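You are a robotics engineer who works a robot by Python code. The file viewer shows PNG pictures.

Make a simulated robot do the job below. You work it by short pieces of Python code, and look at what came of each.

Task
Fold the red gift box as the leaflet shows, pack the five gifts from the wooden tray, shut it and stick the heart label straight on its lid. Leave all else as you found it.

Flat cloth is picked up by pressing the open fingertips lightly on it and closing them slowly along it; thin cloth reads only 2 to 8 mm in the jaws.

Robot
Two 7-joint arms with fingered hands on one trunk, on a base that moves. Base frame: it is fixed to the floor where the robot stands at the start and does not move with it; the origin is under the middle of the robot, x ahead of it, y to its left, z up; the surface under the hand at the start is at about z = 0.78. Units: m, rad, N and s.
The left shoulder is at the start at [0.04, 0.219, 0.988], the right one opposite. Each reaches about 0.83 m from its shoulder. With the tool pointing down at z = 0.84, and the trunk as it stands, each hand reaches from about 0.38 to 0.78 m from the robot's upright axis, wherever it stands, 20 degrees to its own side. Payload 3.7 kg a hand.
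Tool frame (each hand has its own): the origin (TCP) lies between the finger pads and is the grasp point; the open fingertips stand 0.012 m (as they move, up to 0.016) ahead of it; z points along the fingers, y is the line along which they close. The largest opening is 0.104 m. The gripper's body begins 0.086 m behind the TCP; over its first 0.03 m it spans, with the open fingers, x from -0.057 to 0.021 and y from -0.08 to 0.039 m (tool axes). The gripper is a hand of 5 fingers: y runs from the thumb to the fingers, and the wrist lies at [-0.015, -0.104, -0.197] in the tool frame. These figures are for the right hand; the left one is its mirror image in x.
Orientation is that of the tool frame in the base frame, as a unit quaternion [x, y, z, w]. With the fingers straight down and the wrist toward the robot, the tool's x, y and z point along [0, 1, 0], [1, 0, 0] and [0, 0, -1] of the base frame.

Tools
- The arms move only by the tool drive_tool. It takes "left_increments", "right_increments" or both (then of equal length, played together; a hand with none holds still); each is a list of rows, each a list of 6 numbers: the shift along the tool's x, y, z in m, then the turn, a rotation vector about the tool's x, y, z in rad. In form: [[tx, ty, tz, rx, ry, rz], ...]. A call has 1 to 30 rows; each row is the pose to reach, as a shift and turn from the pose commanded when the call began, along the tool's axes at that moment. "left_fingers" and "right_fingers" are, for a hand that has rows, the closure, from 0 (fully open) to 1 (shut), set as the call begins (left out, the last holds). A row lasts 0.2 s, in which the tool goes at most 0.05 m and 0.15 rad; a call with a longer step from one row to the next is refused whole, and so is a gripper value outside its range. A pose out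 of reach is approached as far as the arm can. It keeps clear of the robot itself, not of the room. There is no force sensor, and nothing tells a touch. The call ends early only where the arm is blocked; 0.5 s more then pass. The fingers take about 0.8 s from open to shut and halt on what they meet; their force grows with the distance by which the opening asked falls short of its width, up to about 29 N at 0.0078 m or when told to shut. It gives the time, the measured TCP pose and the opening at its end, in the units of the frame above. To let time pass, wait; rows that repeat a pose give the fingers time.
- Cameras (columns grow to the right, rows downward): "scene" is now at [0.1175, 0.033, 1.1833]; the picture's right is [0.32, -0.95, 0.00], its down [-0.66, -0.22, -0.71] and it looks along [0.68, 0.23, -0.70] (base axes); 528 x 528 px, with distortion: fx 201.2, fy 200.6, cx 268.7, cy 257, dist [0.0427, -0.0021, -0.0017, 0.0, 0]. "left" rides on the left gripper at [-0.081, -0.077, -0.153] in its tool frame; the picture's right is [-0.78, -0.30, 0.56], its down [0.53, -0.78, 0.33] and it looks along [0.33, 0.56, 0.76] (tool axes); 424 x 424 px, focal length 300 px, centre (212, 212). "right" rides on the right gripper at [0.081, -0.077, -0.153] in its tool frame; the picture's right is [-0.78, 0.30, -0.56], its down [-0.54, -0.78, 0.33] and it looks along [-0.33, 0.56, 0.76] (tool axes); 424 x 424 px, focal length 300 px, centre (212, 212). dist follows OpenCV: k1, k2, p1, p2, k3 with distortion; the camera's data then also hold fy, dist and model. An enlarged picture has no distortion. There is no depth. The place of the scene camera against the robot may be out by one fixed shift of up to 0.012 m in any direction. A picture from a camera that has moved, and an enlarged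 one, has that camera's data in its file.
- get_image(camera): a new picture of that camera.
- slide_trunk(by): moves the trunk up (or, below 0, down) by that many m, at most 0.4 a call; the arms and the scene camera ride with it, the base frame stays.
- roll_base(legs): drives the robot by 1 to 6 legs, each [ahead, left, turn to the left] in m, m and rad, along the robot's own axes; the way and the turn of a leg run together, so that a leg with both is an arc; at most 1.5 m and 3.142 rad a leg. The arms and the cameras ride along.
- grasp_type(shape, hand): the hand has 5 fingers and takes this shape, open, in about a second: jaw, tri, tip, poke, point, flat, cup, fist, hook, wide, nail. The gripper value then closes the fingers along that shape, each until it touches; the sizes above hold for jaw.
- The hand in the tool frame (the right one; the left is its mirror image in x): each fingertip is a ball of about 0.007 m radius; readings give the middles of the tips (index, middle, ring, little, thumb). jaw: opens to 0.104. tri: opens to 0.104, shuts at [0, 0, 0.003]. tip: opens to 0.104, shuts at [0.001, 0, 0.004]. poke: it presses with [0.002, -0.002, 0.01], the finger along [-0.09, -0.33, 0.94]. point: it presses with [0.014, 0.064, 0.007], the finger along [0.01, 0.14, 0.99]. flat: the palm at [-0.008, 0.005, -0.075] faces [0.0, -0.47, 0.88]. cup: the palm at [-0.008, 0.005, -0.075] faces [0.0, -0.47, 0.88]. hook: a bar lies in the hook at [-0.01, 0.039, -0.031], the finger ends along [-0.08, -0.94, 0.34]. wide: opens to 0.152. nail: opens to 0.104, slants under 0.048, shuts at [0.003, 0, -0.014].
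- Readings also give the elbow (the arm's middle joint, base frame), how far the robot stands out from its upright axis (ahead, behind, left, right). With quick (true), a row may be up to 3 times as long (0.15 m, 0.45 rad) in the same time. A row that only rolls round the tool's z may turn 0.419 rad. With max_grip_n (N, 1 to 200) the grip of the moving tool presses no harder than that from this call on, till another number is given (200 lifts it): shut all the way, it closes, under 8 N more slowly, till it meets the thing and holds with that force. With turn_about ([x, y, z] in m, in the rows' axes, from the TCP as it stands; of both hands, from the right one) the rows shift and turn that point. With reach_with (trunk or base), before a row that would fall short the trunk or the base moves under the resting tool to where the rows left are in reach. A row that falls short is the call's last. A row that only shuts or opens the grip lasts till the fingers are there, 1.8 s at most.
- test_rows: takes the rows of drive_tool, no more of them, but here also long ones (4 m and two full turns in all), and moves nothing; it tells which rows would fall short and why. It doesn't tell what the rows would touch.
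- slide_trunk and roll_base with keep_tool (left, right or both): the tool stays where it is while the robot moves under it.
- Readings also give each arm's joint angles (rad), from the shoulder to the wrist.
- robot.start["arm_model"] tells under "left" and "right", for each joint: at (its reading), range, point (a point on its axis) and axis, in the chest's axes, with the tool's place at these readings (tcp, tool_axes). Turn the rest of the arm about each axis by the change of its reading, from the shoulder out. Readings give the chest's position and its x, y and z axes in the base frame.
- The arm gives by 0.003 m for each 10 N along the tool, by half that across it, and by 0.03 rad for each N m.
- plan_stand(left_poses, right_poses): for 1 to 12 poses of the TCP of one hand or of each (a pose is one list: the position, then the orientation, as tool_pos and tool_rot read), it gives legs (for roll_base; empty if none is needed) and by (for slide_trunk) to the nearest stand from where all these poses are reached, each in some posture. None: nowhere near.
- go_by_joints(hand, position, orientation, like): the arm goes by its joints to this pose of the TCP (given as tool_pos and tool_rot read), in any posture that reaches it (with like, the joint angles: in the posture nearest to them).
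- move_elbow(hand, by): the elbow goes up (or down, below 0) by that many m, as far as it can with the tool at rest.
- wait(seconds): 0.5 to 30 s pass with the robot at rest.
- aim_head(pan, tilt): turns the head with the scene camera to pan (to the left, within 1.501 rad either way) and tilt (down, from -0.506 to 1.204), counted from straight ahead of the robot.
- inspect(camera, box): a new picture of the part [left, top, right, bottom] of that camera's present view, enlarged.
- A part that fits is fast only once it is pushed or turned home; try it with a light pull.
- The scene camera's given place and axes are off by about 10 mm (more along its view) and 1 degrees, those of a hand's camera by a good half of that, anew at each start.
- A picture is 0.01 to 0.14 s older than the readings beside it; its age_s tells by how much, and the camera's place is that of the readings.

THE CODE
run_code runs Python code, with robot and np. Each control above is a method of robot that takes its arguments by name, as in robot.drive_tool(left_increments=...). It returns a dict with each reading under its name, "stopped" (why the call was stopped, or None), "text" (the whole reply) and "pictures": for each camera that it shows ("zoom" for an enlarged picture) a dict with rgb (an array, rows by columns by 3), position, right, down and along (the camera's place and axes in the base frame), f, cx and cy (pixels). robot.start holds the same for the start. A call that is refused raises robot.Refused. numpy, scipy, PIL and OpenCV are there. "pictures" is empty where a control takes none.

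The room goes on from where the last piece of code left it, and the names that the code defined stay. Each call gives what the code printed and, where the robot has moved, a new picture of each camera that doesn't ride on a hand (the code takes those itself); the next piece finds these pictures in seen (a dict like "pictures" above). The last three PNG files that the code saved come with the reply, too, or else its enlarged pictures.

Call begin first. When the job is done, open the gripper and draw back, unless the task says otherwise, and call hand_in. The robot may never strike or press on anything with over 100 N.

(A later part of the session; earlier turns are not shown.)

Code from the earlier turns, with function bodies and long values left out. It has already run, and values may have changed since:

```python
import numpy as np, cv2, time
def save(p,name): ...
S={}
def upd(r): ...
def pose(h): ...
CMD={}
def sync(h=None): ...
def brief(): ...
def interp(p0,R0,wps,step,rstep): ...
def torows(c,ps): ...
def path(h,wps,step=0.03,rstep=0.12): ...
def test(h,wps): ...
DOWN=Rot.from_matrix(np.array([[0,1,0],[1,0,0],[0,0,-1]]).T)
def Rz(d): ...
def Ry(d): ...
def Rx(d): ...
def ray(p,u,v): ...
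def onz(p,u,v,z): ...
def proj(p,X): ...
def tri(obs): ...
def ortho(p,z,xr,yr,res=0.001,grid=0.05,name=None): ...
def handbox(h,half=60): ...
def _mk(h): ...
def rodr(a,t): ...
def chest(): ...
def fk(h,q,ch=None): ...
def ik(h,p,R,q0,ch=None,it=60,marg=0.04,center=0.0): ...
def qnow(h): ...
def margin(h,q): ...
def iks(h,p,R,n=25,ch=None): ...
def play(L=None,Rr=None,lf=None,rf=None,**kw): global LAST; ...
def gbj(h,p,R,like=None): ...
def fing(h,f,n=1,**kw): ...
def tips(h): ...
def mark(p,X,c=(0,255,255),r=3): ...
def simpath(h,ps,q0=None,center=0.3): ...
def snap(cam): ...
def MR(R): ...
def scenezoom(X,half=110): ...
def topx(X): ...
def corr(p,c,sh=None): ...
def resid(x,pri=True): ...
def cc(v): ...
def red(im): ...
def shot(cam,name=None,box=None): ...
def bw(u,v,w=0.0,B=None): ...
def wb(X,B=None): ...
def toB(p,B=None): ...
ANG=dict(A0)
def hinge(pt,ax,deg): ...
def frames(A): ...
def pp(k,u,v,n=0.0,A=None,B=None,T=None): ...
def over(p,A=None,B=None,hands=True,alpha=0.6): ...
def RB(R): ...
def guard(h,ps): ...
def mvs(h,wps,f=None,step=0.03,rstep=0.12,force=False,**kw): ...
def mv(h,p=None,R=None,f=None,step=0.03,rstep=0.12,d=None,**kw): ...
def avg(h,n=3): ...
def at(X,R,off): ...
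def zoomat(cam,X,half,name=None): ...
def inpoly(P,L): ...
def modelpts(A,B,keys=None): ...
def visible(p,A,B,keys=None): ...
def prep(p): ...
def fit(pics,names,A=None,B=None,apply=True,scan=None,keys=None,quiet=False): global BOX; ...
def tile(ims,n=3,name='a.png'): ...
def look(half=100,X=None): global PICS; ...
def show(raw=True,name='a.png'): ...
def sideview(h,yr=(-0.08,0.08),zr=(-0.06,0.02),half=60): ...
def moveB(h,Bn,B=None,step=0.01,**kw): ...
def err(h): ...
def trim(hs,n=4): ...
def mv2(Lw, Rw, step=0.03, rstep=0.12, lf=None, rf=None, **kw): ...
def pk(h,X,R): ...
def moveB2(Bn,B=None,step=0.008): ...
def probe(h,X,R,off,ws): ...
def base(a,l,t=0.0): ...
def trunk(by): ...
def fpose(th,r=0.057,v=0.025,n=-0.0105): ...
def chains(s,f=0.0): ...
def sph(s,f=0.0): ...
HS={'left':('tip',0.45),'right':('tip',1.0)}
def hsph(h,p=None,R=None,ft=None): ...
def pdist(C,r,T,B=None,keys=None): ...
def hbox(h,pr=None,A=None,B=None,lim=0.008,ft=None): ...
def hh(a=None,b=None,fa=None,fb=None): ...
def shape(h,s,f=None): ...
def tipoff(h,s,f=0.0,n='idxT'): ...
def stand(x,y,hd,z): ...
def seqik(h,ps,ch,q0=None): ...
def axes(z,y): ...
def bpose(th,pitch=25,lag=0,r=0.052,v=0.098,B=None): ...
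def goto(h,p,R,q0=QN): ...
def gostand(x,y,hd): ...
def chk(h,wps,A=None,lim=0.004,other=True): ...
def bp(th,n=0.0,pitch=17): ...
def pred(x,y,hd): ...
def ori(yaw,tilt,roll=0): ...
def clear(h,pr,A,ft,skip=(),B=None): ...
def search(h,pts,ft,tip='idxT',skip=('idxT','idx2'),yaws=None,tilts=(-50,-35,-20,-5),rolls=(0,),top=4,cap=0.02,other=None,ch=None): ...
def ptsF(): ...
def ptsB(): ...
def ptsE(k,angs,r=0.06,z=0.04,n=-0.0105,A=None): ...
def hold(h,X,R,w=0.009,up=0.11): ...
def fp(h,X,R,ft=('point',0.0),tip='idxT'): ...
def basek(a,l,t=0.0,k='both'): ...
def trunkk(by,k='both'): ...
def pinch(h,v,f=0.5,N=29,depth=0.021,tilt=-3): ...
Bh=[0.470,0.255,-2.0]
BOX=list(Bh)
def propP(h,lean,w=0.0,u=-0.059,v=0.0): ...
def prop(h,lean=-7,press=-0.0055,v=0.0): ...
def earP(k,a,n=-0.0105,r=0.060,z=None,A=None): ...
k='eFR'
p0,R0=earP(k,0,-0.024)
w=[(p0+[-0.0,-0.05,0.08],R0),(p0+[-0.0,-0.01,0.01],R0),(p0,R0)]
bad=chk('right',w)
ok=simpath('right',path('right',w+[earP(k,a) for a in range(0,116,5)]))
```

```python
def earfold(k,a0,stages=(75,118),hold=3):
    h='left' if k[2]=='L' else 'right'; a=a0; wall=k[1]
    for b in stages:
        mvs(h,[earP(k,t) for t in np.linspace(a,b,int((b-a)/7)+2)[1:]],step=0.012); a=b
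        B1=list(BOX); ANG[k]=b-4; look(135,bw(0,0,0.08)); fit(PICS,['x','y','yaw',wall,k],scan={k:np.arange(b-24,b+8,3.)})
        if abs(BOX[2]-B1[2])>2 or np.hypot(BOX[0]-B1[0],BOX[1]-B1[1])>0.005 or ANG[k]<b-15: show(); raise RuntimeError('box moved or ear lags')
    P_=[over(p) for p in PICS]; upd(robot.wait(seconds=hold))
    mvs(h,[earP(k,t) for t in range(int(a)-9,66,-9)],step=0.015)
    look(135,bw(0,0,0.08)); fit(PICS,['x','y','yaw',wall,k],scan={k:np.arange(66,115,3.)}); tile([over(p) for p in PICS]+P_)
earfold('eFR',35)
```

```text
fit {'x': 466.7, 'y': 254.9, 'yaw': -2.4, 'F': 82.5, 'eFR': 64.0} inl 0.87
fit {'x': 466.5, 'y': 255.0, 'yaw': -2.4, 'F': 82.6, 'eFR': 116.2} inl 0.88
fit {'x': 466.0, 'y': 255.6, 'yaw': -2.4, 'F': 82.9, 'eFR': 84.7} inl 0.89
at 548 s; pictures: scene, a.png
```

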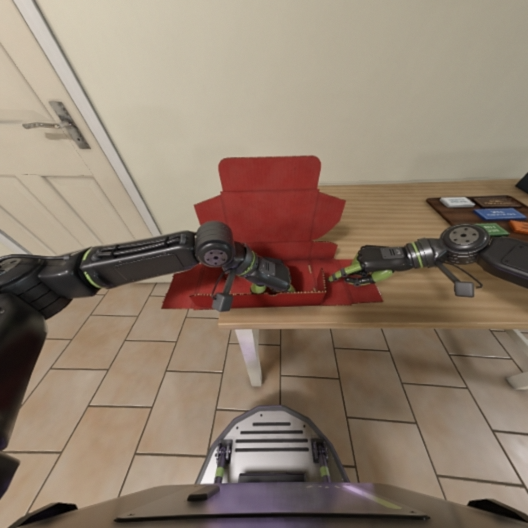

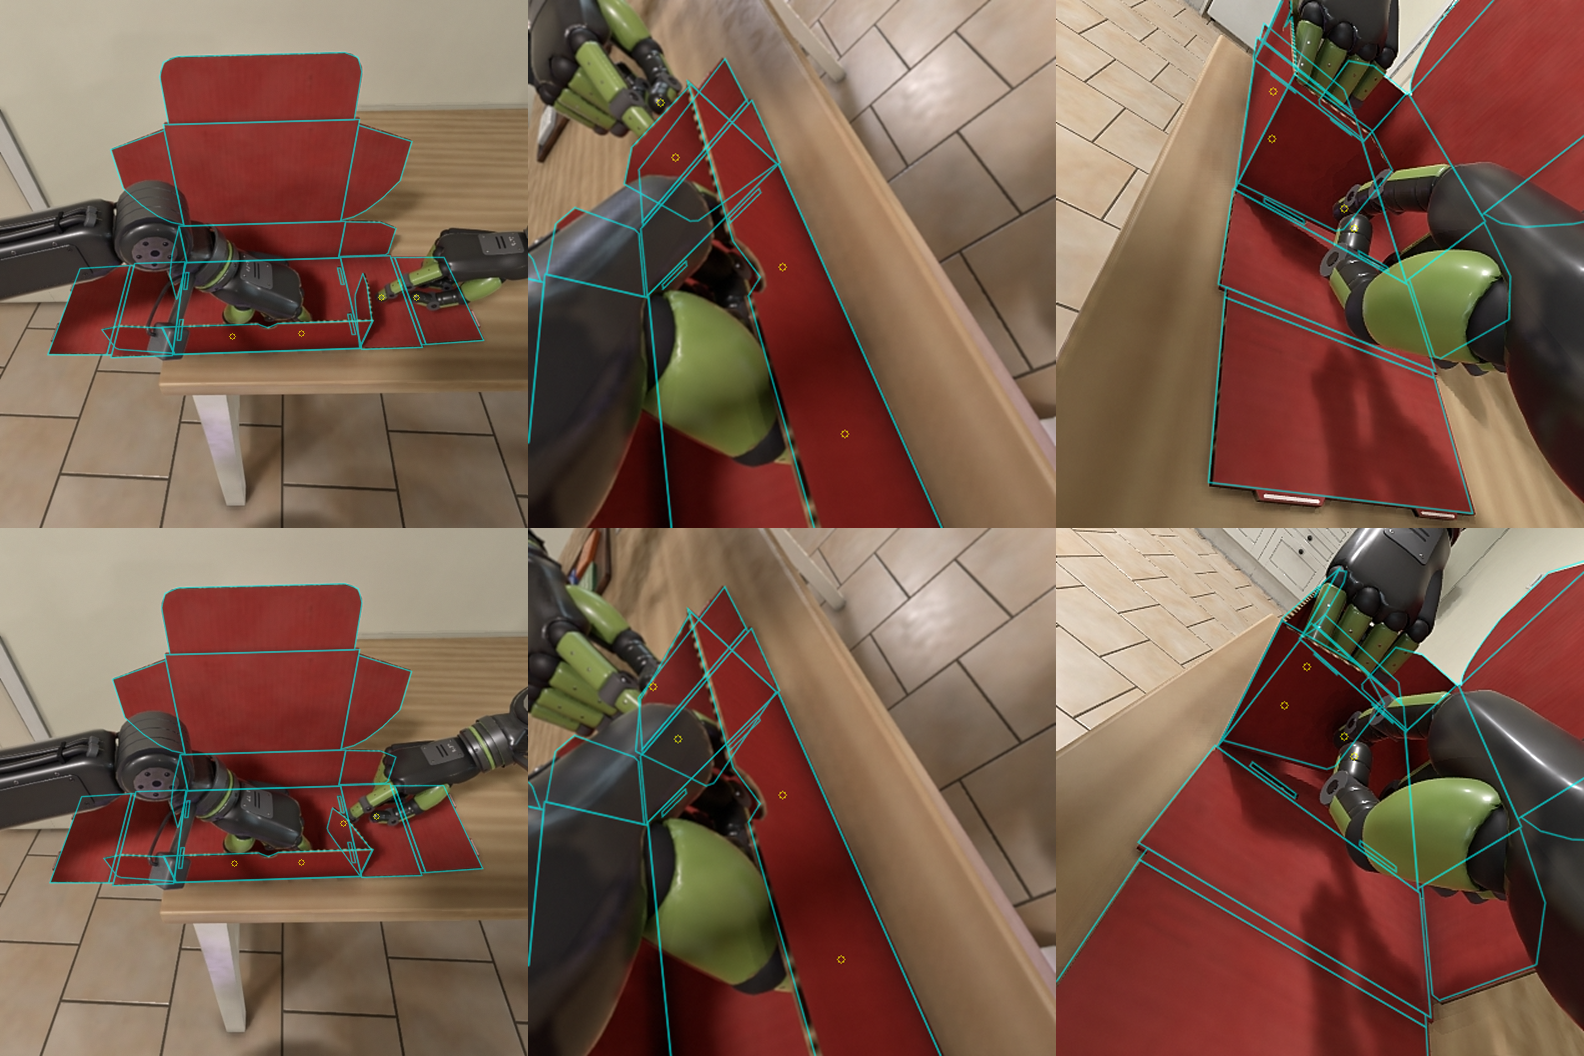

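```python
k='eBR'
for a in(0,20,40,60,90,115): print(a,hbox('right',earP(k,a),dict(ANG,**{k:a})),hh(None,earP(k,a)))
p0,R0=earP(k,0,-0.02)
w=[(CMD['right'][0]+[0,-0.075,0.015],CMD['right'][1]),(p0+[0,-0.05,0.012],R0),(p0,R0)]; bad=chk('right',w); ok=simpath('right',path('right',w+[earP(k,a) for a in range(0,116,5)])); print(ok)
assert not bad and ok[0]
mvs('right',w); trim('right',2)
earfold(k,0,(35,75,117))
```

```text
0 {'eBR': (0, 'idxT')} 0.175
20 {'eBR': (0, 'idxT')} 0.163
40 {'eBR': (0, 'idxT')} 0.147
60 {'eBR': (1, 'idxT')} 0.128
90 {'eBR': (0, 'idxT')} 0.096
115 {'eBR': (1, 'idxT')} 0.073
right near {} hh 0.107 ik (True, 0.24)
(True, 0.24, array([ 0.8802,  0.9437, -0.7833,  1.8001,  1.6993, -1.1162, -0.6174]))
fit {'x': 465.8, 'y': 253.8, 'yaw': -2.0, 'B': 92.0, 'eBR': 32.7} inl 0.85
fit {'x': 465.9, 'y': 255.0, 'yaw': -2.2, 'B': 92.2, 'eBR': 71.6} inl 0.85
fit {'x': 465.9, 'y': 255.1, 'yaw': -2.3, 'B': 90.5, 'eBR': 115.9} inl 0.84
fit {'x': 465.8, 'y': 254.6, 'yaw': -2.1, 'B': 89.5, 'eBR': 105.2} inl 0.86
at 563 s; pictures: scene, a.png
```

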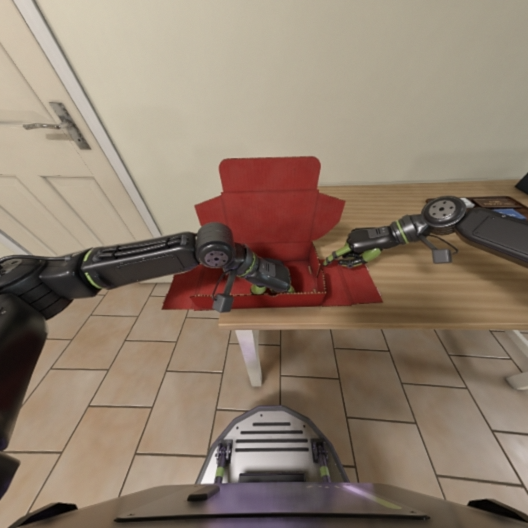

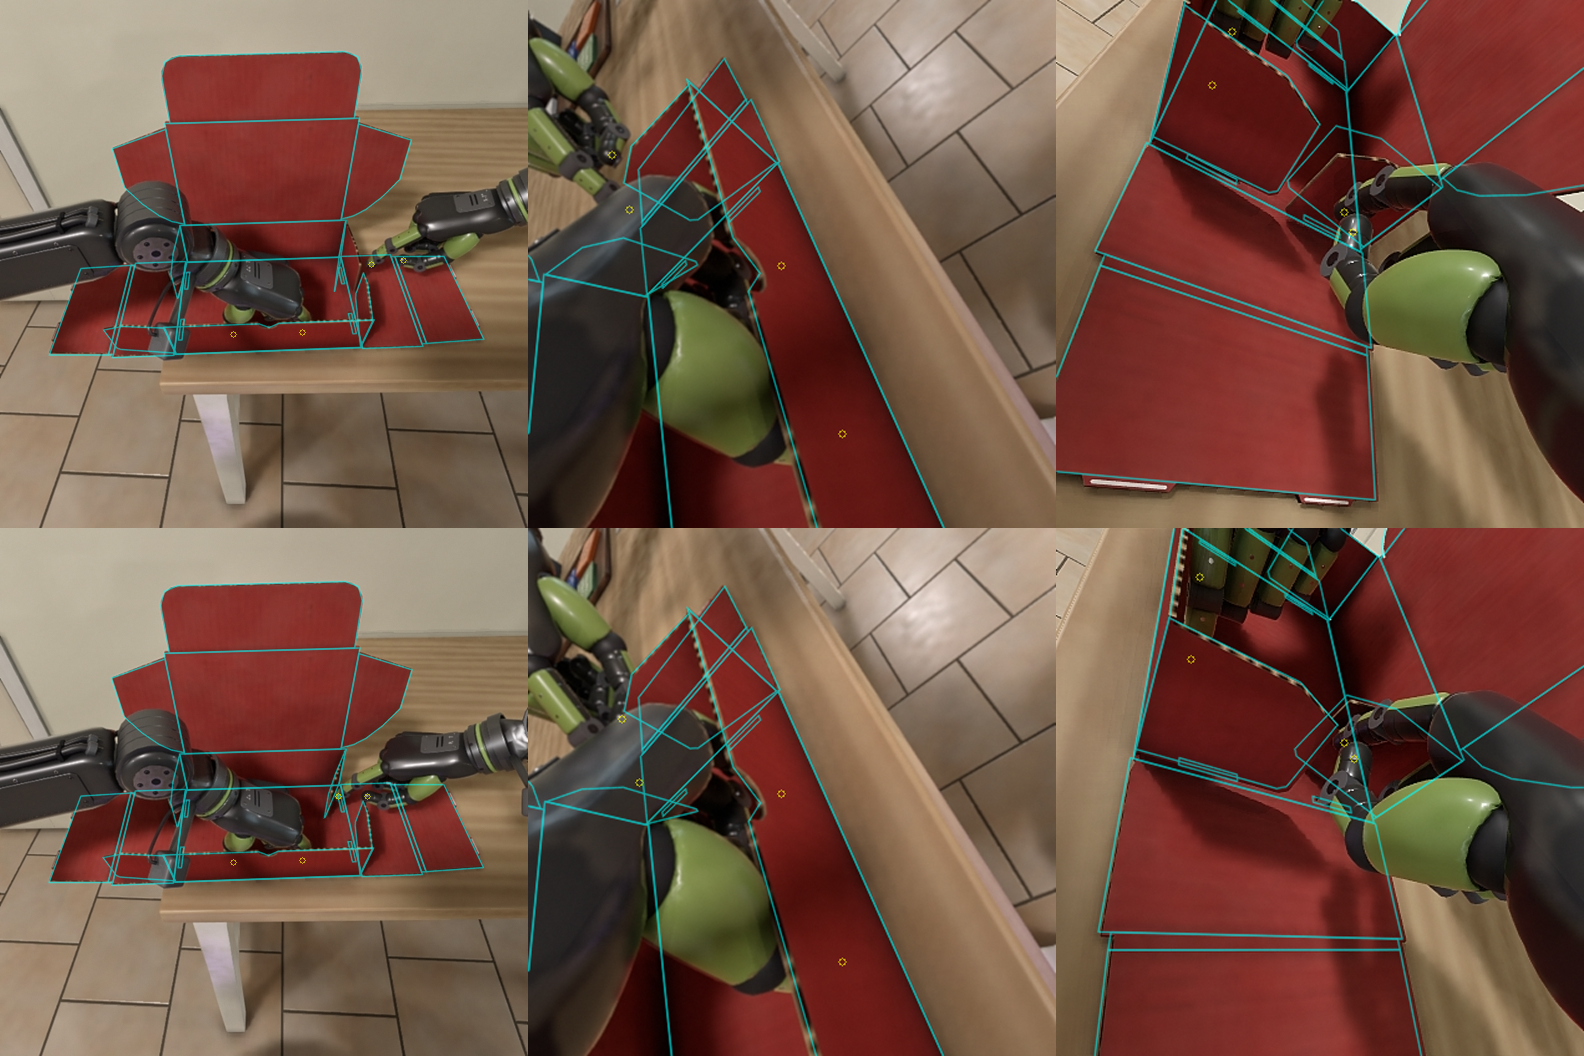

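```python
ANG['eBR']=85
mv('right',d=[0,-0.05,0.03]); mv('right',[0.40,-0.02,0.96],ori(70,-8)); shape('right','tip',0.25)
def unprop(h,v=0.0):
    p,R=CMD[h]; c=p+R.apply([0,0,0.0035]); R2=propP(h,10)[1]; p2=at(c,R2,[0,0,0.0035]); up=-R2.as_matrix()[:,2]
    mvs(h,[(p2,R2)],rstep=0.08); mvs(h,[(p2+up*0.02,R2),(p2+up*0.12,R2)],step=0.02)
unprop('left'); mv('left',[0.39,0.52,0.96],ori(-55,-15)); shape('left','point')
look(135,bw(0,0,0.08)); fit(PICS,['x','y','yaw','F','B','lid','eFL','eFR','eBL','eBR'],scan={'F':np.arange(80,100,2.)}); P0=[over(p) for p in PICS]
prop('right',lean=-5)
look(135,bw(0,0,0.08)); fit(PICS,['x','y','yaw','F','eFL'],scan={'F':np.arange(80,100,2.)})
k='eFL'; p0,R0=earP(k,0,-0.024)
w=[(p0+[-0.0,0.05,0.08],R0),(p0+[-0.0,0.01,0.01],R0),(p0,R0)]; bad=chk('left',w); ok=simpath('left',path('left',w+[earP(k,a) for a in range(0,116,5)])); print(ok)
tile(P0+[over(p) for p in PICS])
```

```text
fit {'x': 465.9, 'y': 255.7, 'yaw': -2.4, 'F': 91.9, 'B': 90.4, 'lid': -1.0, 'eFL': 6.9, 'eFR': 83.1, 'eBL': 84.4, 'eBR': 81.4} inl 0.92
right near {} hh 0.153 ik (True, 0.65)
[1.5 0.4 5.9]
[-1.2  1.5  7. ]
fit {'x': 466.3, 'y': 255.6, 'yaw': -2.3, 'F': 82.2, 'eFL': 6.6} inl 0.84
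left near {} hh 0.127 ik (True, 0.1)
(True, 0.1, array([ 0.7872,  0.809 , -0.6812,  1.6116,  1.9365, -1.3446, -1.0978]))
at 583 s; pictures: scene, a.png
```

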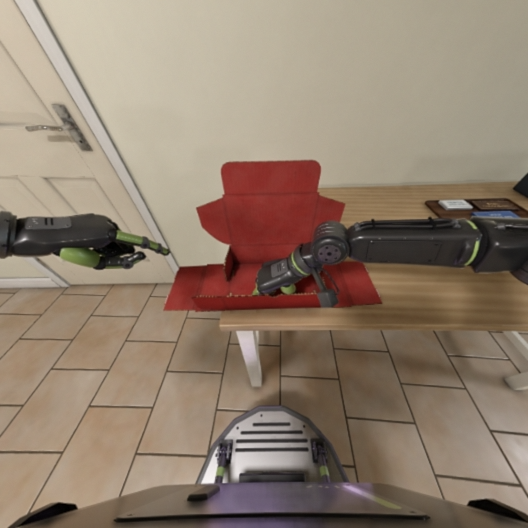

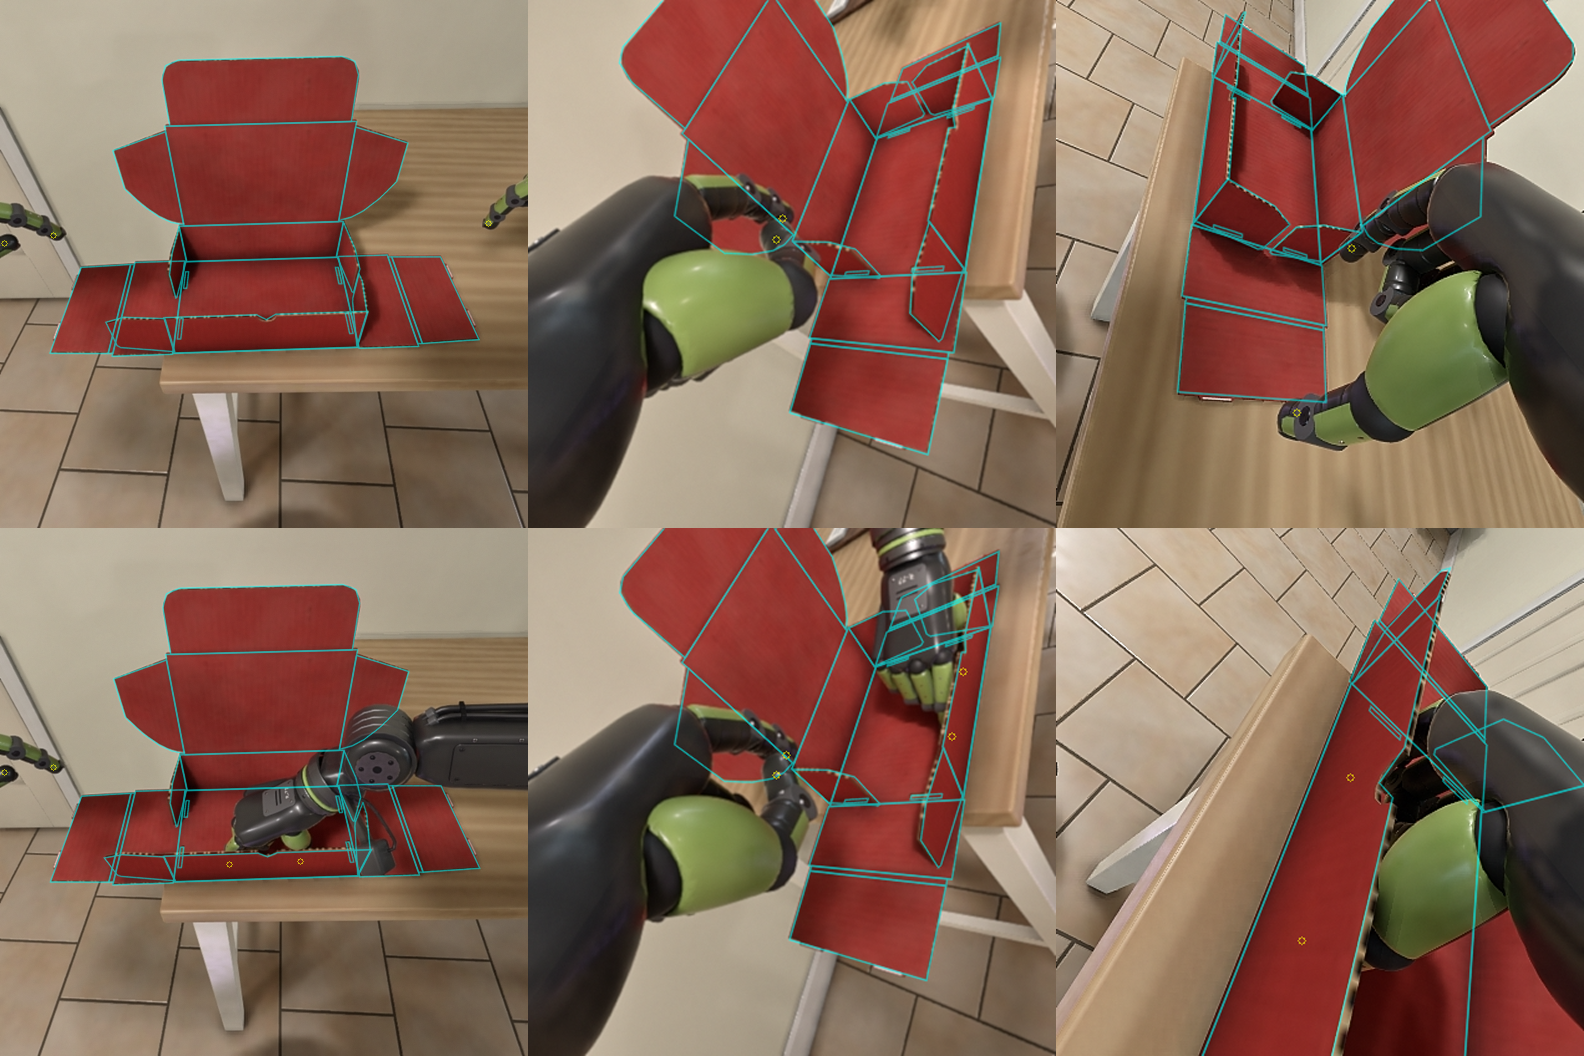

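```python
mvs('left',w); trim('left',2)
earfold('eFL',5,(35,75,119))
```

```text
fit {'x': 466.0, 'y': 256.1, 'yaw': -2.2, 'F': 84.4, 'eFL': 33.5} inl 0.84
fit {'x': 466.1, 'y': 255.6, 'yaw': -2.3, 'F': 83.4, 'eFL': 65.0} inl 0.86
fit {'x': 465.8, 'y': 255.1, 'yaw': -2.4, 'F': 83.8, 'eFL': 120.1} inl 0.8
fit {'x': 466.8, 'y': 255.9, 'yaw': -2.2, 'F': 83.3, 'eFL': 66.6} inl 0.85
at 597 s; pictures: scene, a.png
```

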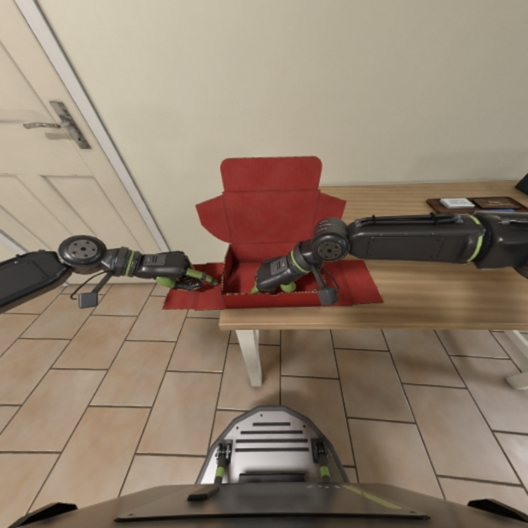

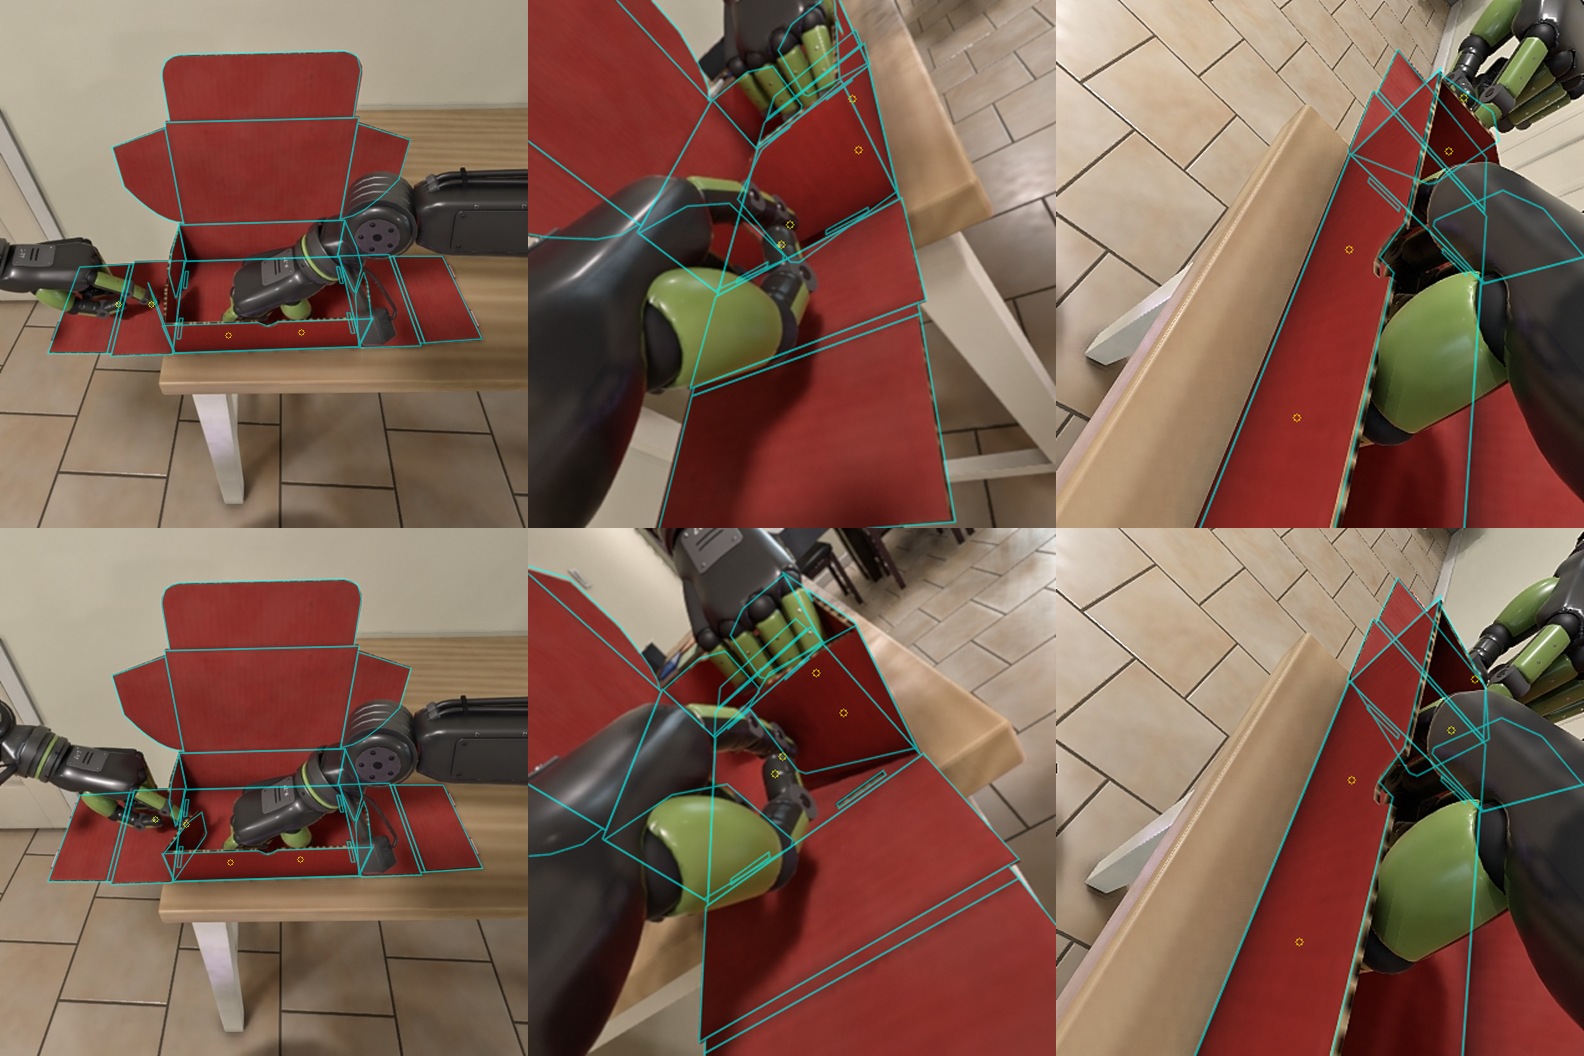

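```python
ANG['eFL']=88
mv('left',d=[0,0.04,0.05]); mv('left',[0.43,0.60,0.93],ori(-85,-25)); shape('left','nail',0.56)
p,R=CMD['right']; R2=propP('right',8)[1]; mvs('right',[(at(p+R.apply([0,0,0.0035]),R2,[0,0,0.0035]),R2)],rstep=0.08); mv('right',d=[0.004,0,0.025],step=0.015)
fing('right',0.45,2); HS['right']=('tip',0.45)
look(135,bw(0,0,0.08)); fit(PICS,['x','y','yaw','F','B','lid','eFL','eBL'],scan={'F':np.arange(80,100,2.)})
HOLD=(bw(-0.012,-0.035,0.009),ori(82,0)); print(hbox('right',HOLD,lim=0.015))
w=[(HOLD[0]+[0,0,0.022],HOLD[1])]; chk('right',w); mvs('right',w); mv('right',HOLD[0],step=0.008); print(err('right'))
def sideP(s,a,bend=0,n=-0.0105,r=0.268):
    h='left' if s=='L' else 'right'; sg=1 if s=='L' else -1; A=dict(ANG,**{'s'+s:a,'t'+s:bend/2,'i'+s:bend/2})
    R=ori(-88*sg,-30+12*min(a,90)/90); return fp(h,pp('i'+s,-0.008,sg*r,n,A),R,('nail',0.56),'thT'),A
for a in(0,20,45,70,90): pr,A=sideP('L',a,min(a,14)); print(a,hbox('left',pr,A),hh(pr),hbox('right',None,A))
p0,R0=sideP('L',0,n=-0.018)[0]; w=[(p0+[0,0.04,0.05],R0),(p0+[0,0.04,0],R0),(p0,R0)]; chk('left',w); print(simpath('left',path('left',w+[sideP('L',a,min(a,14))[0] for a in range(0,91,5)]))); show(False)
```

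```text
fit {'x': 466.6, 'y': 256.1, 'yaw': -2.4, 'F': 89.5, 'B': 90.0, 'lid': -0.3, 'eFL': 86.0, 'eBL': 81.8} inl 0.9
{'base': (-4, 'idxT'), 'table': (-1, 'idxT')}
right near {} hh 0.278 ik (True, 0.74)
[0.9 2.  5.1]
0 {'iL': (1, 'thT')} 0.19 {'base': (-4, 'idxT'), 'table': (-1, 'idxT')}
20 {'iL': (1, 'thT')} 0.179 {'base': (-4, 'idxT'), 'table': (-1, 'idxT')}
45 {'iL': (0, 'thT')} 0.15 {'base': (-4, 'idxT'), 'table': (-1, 'idxT')}
70 {'iL': (1, 'thT')} 0.115 {'base': (-4, 'idxT'), 'table': (-1, 'idxT')}
90 {'iL': (1, 'thT')} 0.081 {'base': (-4, 'idxT'), 'table': (-1, 'idxT')}
left near {} hh 0.191 ik (True, 0.3)
(True, 0.3, array([ 1.1038,  0.6884, -0.7578,  1.7508,  1.8301, -1.3136, -0.5998]))
at 608 s; pictures: scene, a.png
```

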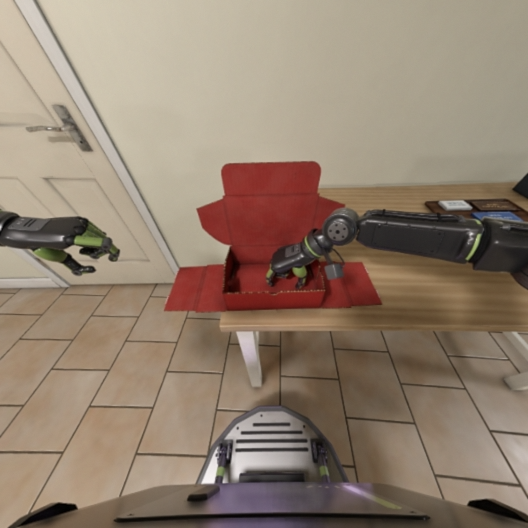

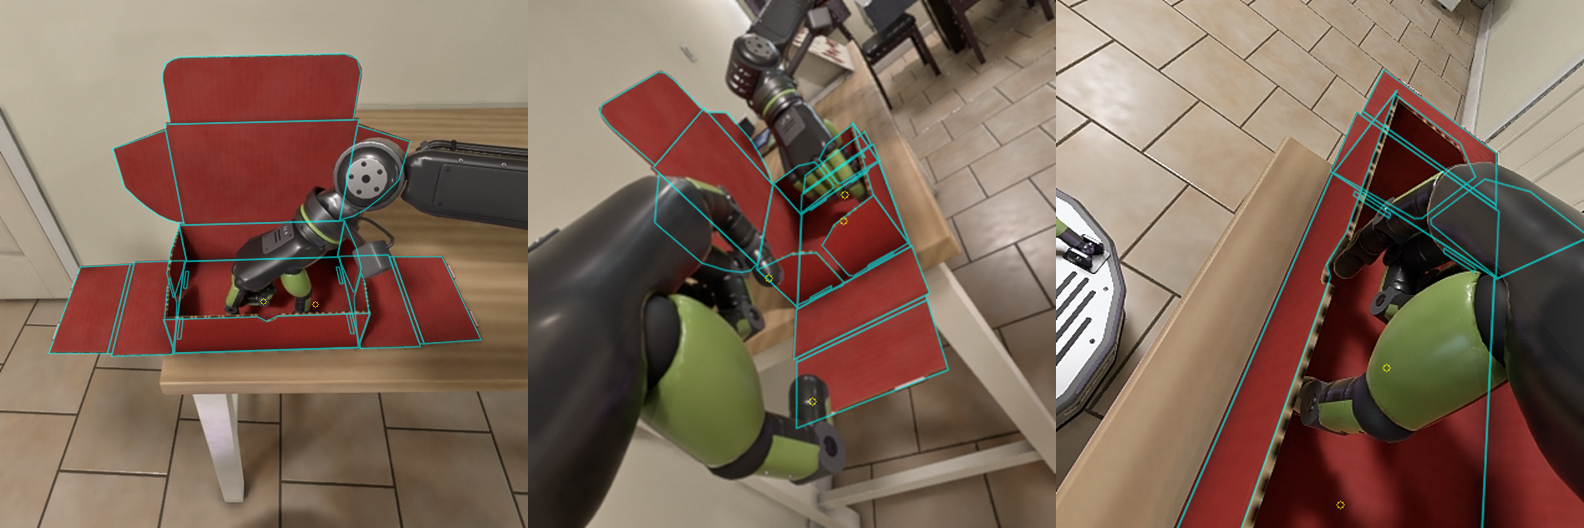

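```python
mvs('left',w,step=0.02)
mvs('left',[sideP('L',a,min(a,14))[0] for a in range(0,61,4)],step=0.014)
ANG.update(sL=58,tL=7,iL=7); look(135,bw(0,0.03,0.08)); fit(PICS,['x','y','yaw','sL','iL','F','B'],scan={'sL':np.arange(40,70,3.),'iL':np.arange(-8,30,3.)}); brief(); show()
```

```text
fit {'x': 466.2, 'y': 256.3, 'yaw': -2.3, 'sL': 58.9, 'iL': 8.8, 'F': 91.0, 'B': 87.3} inl 0.87
t=616.4 
 left: p=[0.4687 0.4132 0.914 ] z=[-0.   -0.37 -0.93] y=[-0.   -0.93  0.37] err=[1.5 1.  1.5]mm 0.2deg w=0.0462 el=[0.2522, 0.7599, 1.0196]
 right: p=[0.455  0.2241 0.7941] z=[ 0.01  0.   -1.  ] y=[0.18 0.98 0.  ] err=[1.9 2.5 5.4]mm 0.4deg w=0.0508 el=[0.288, -0.1224, 1.0397]
at 616 s; pictures: scene, a.png
```

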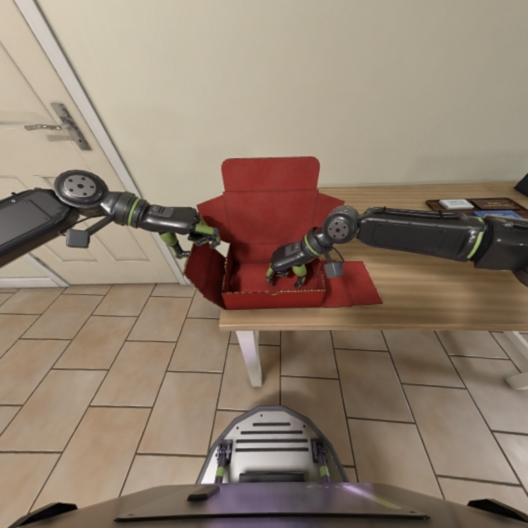

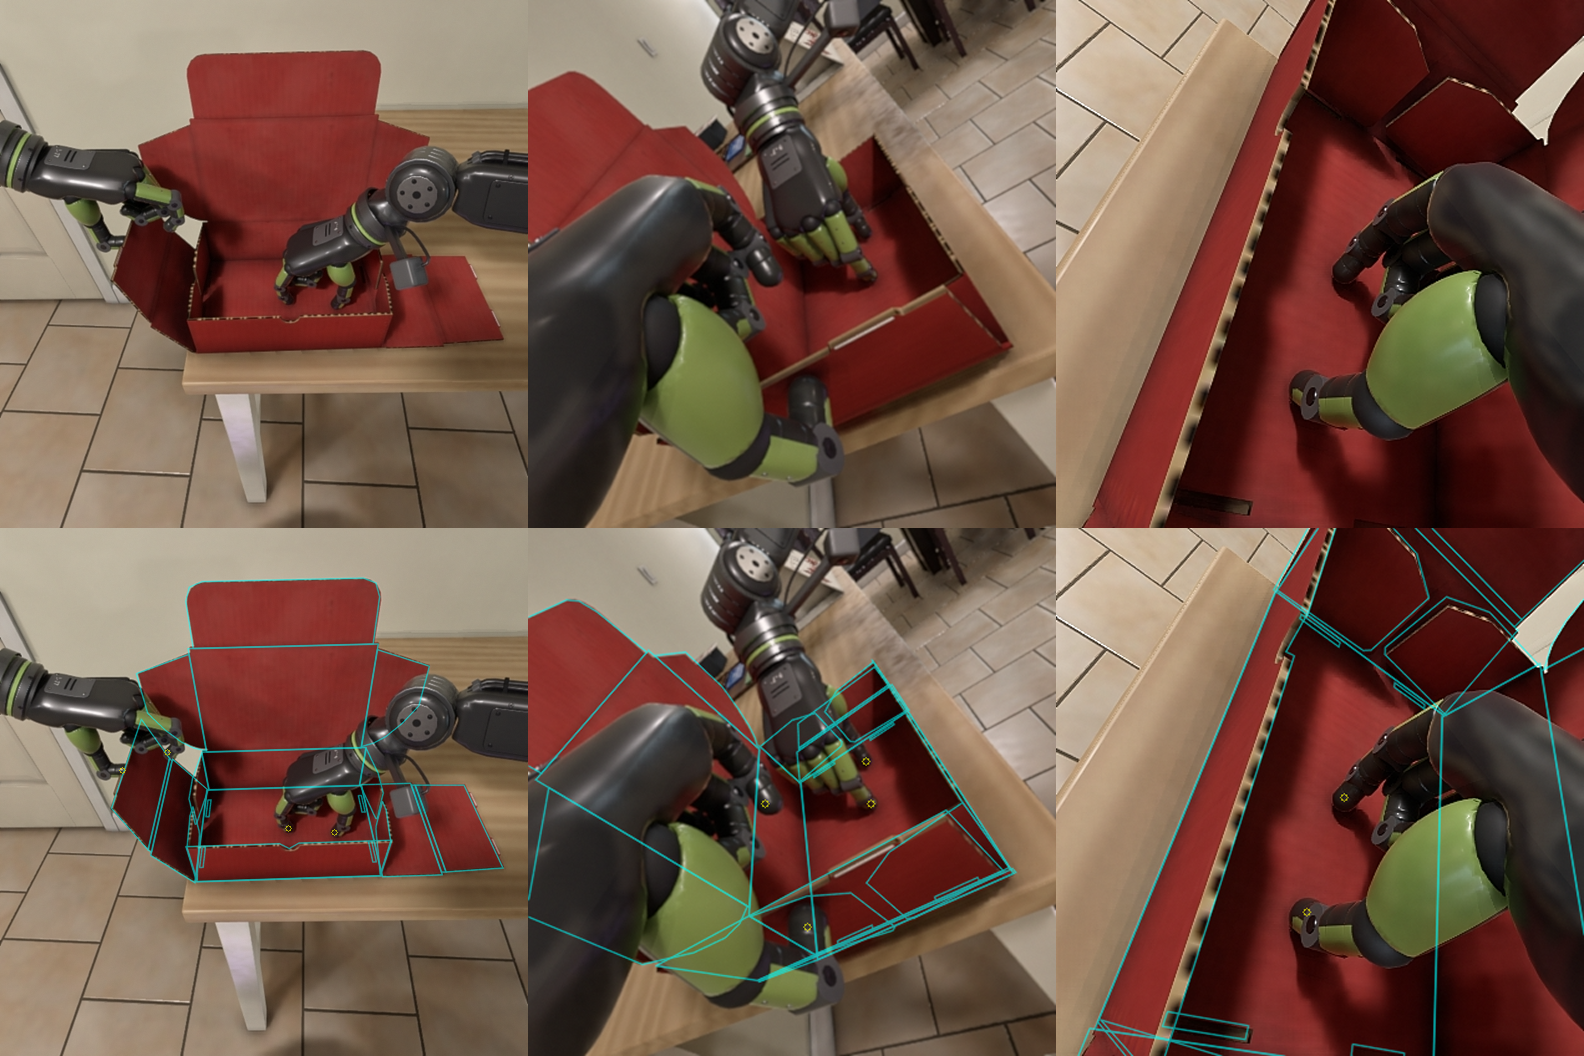

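```python
mvs('left',[sideP('L',a,15)[0] for a in range(62,91,4)],step=0.012)
ANG.update(sL=88); look(135,bw(0,0.03,0.08)); fit(PICS,['x','y','yaw','sL','iL','F','B'],scan={'sL':np.arange(76,100,2.),'iL':np.arange(-8,30,3.)}); P_=[over(p) for p in PICS]
for b in(25,35,45): pr,A=sideP('L',90,b); print(b,hbox('left',pr,A),hh(pr))
mvs('left',[sideP('L',90,b)[0] for b in range(20,41,5)],step=0.008)
ANG.update(tL=20,iL=20); look(135,bw(0,0.03,0.08)); fit(PICS,['x','y','yaw','sL','iL','F','B'],scan={'sL':np.arange(84,110,2.),'iL':np.arange(-15,30,3.)}); brief(); tile([p['rgb'] for p in PICS]+[over(p) for p in PICS])
```

```text
fit {'x': 466.5, 'y': 255.6, 'yaw': -2.4, 'sL': 87.3, 'iL': 12.5, 'F': 90.4, 'B': 87.4} inl 0.77
25 {'iL': (0, 'thT')} 0.071
35 {'iL': (0, 'thT')} 0.061
45 {'iL': (0, 'thT')} 0.051
fit {'x': 466.5, 'y': 255.4, 'yaw': -2.4, 'sL': 89.8, 'iL': -1.5, 'F': 90.6, 'B': 87.3} inl 0.73
t=619.8 
 left: p=[0.4632 0.3086 0.9175] z=[-0.01 -0.3  -0.95] y=[-0.   -0.95  0.3 ] err=[ 0.4  1.1 -0.3]mm 0.4deg w=0.0454 el=[0.3126, 0.705, 1.0377]
 right: p=[0.4551 0.224  0.7943] z=[ 0.01  0.01 -1.  ] y=[0.18 0.98 0.01] err=[2.  2.4 5.6]mm 0.7deg w=0.0502 el=[0.2834, -0.1238, 1.0384]
at 620 s; pictures: scene, a.png
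```

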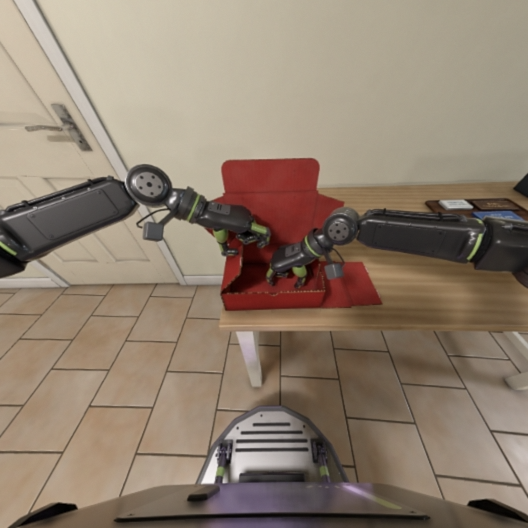

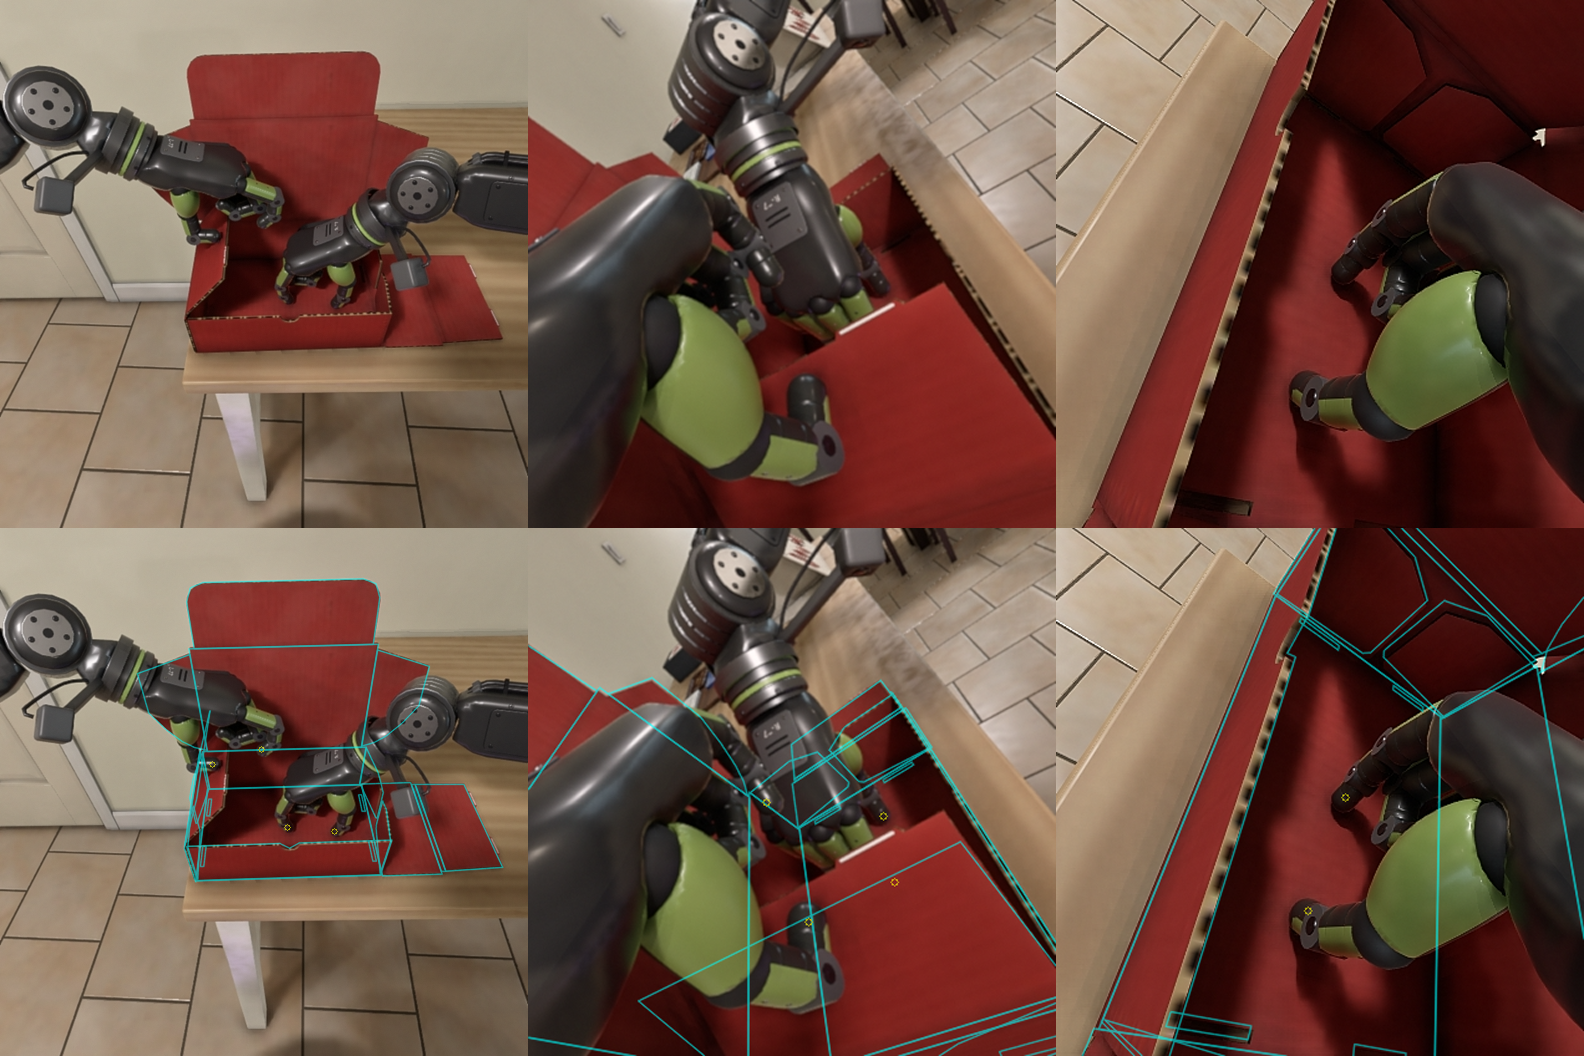

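```python
for b in(50,60,70): pr,A=sideP('L',90,b); print(b,hbox('left',pr,A),hh(pr))
mvs('left',[sideP('L',90,b)[0] for b in range(45,71,5)],step=0.008); upd(robot.wait(seconds=2))
mvs('left',[sideP('L',90,55)[0],sideP('L',85,45,n=-0.014)[0],sideP('L',70,40,n=-0.018)[0],sideP('L',55,35,n=-0.025)[0]],step=0.015)
mv('left',d=[0,0.05,0.05])
def fitflap(s,a0,a1,b0,b1,extra=()):
    best=None
    for p in PICS: prep(p)
    for a in np.arange(a0,a1,3.):
        for b in np.arange(b0,b1,4.):
            A=dict(ANG,**{'s'+s:a,'t'+s:b/2,'i'+s:b/2}); ks=['s'+s,'i'+s]; X=modelpts(A,BOX,ks); sc=0
            for p in PICS:
                n=p['dt'].shape[0]; uv=proj(p,X); ok=((X-p['position'])@p['along']>0.03)&(uv>2).all(1)&(uv<n-3).all(1)&visible(p,A,BOX,ks)
                i=uv[ok].astype(int); d=p['dt'][i[:,1],i[:,0]][~p['rob'][i[:,1],i[:,0]]]; sc+=np.sum(np.exp(-d**2/10)-0.2)
            if best is None or sc>best[0]: best=(sc,a,b)
    ANG.update({'s'+s:best[1],'t'+s:best[2]/2,'i'+s:best[2]/2}); fit(PICS,['x','y','yaw','s'+s,'i'+s,*extra]); print('side',round(ANG['s'+s],1),'bend',round(ANG['t'+s]+ANG['i'+s],1))
look(135,bw(0,0.03,0.08)); fitflap('L',50,92,20,75,['F','B']); show()
```

```text
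50 {'iL': (1, 'thT')} 0.045
60 {'iL': (0, 'thT')} 0.034
70 {'iL': (0, 'thT')} 0.023
fit {'x': 466.4, 'y': 255.6, 'yaw': -2.3, 'sL': 67.2, 'iL': 15.2, 'F': 91.0, 'B': 87.5} inl 0.85
side 67.2 bend 33.2
at 627 s; pictures: scene, a.png
```

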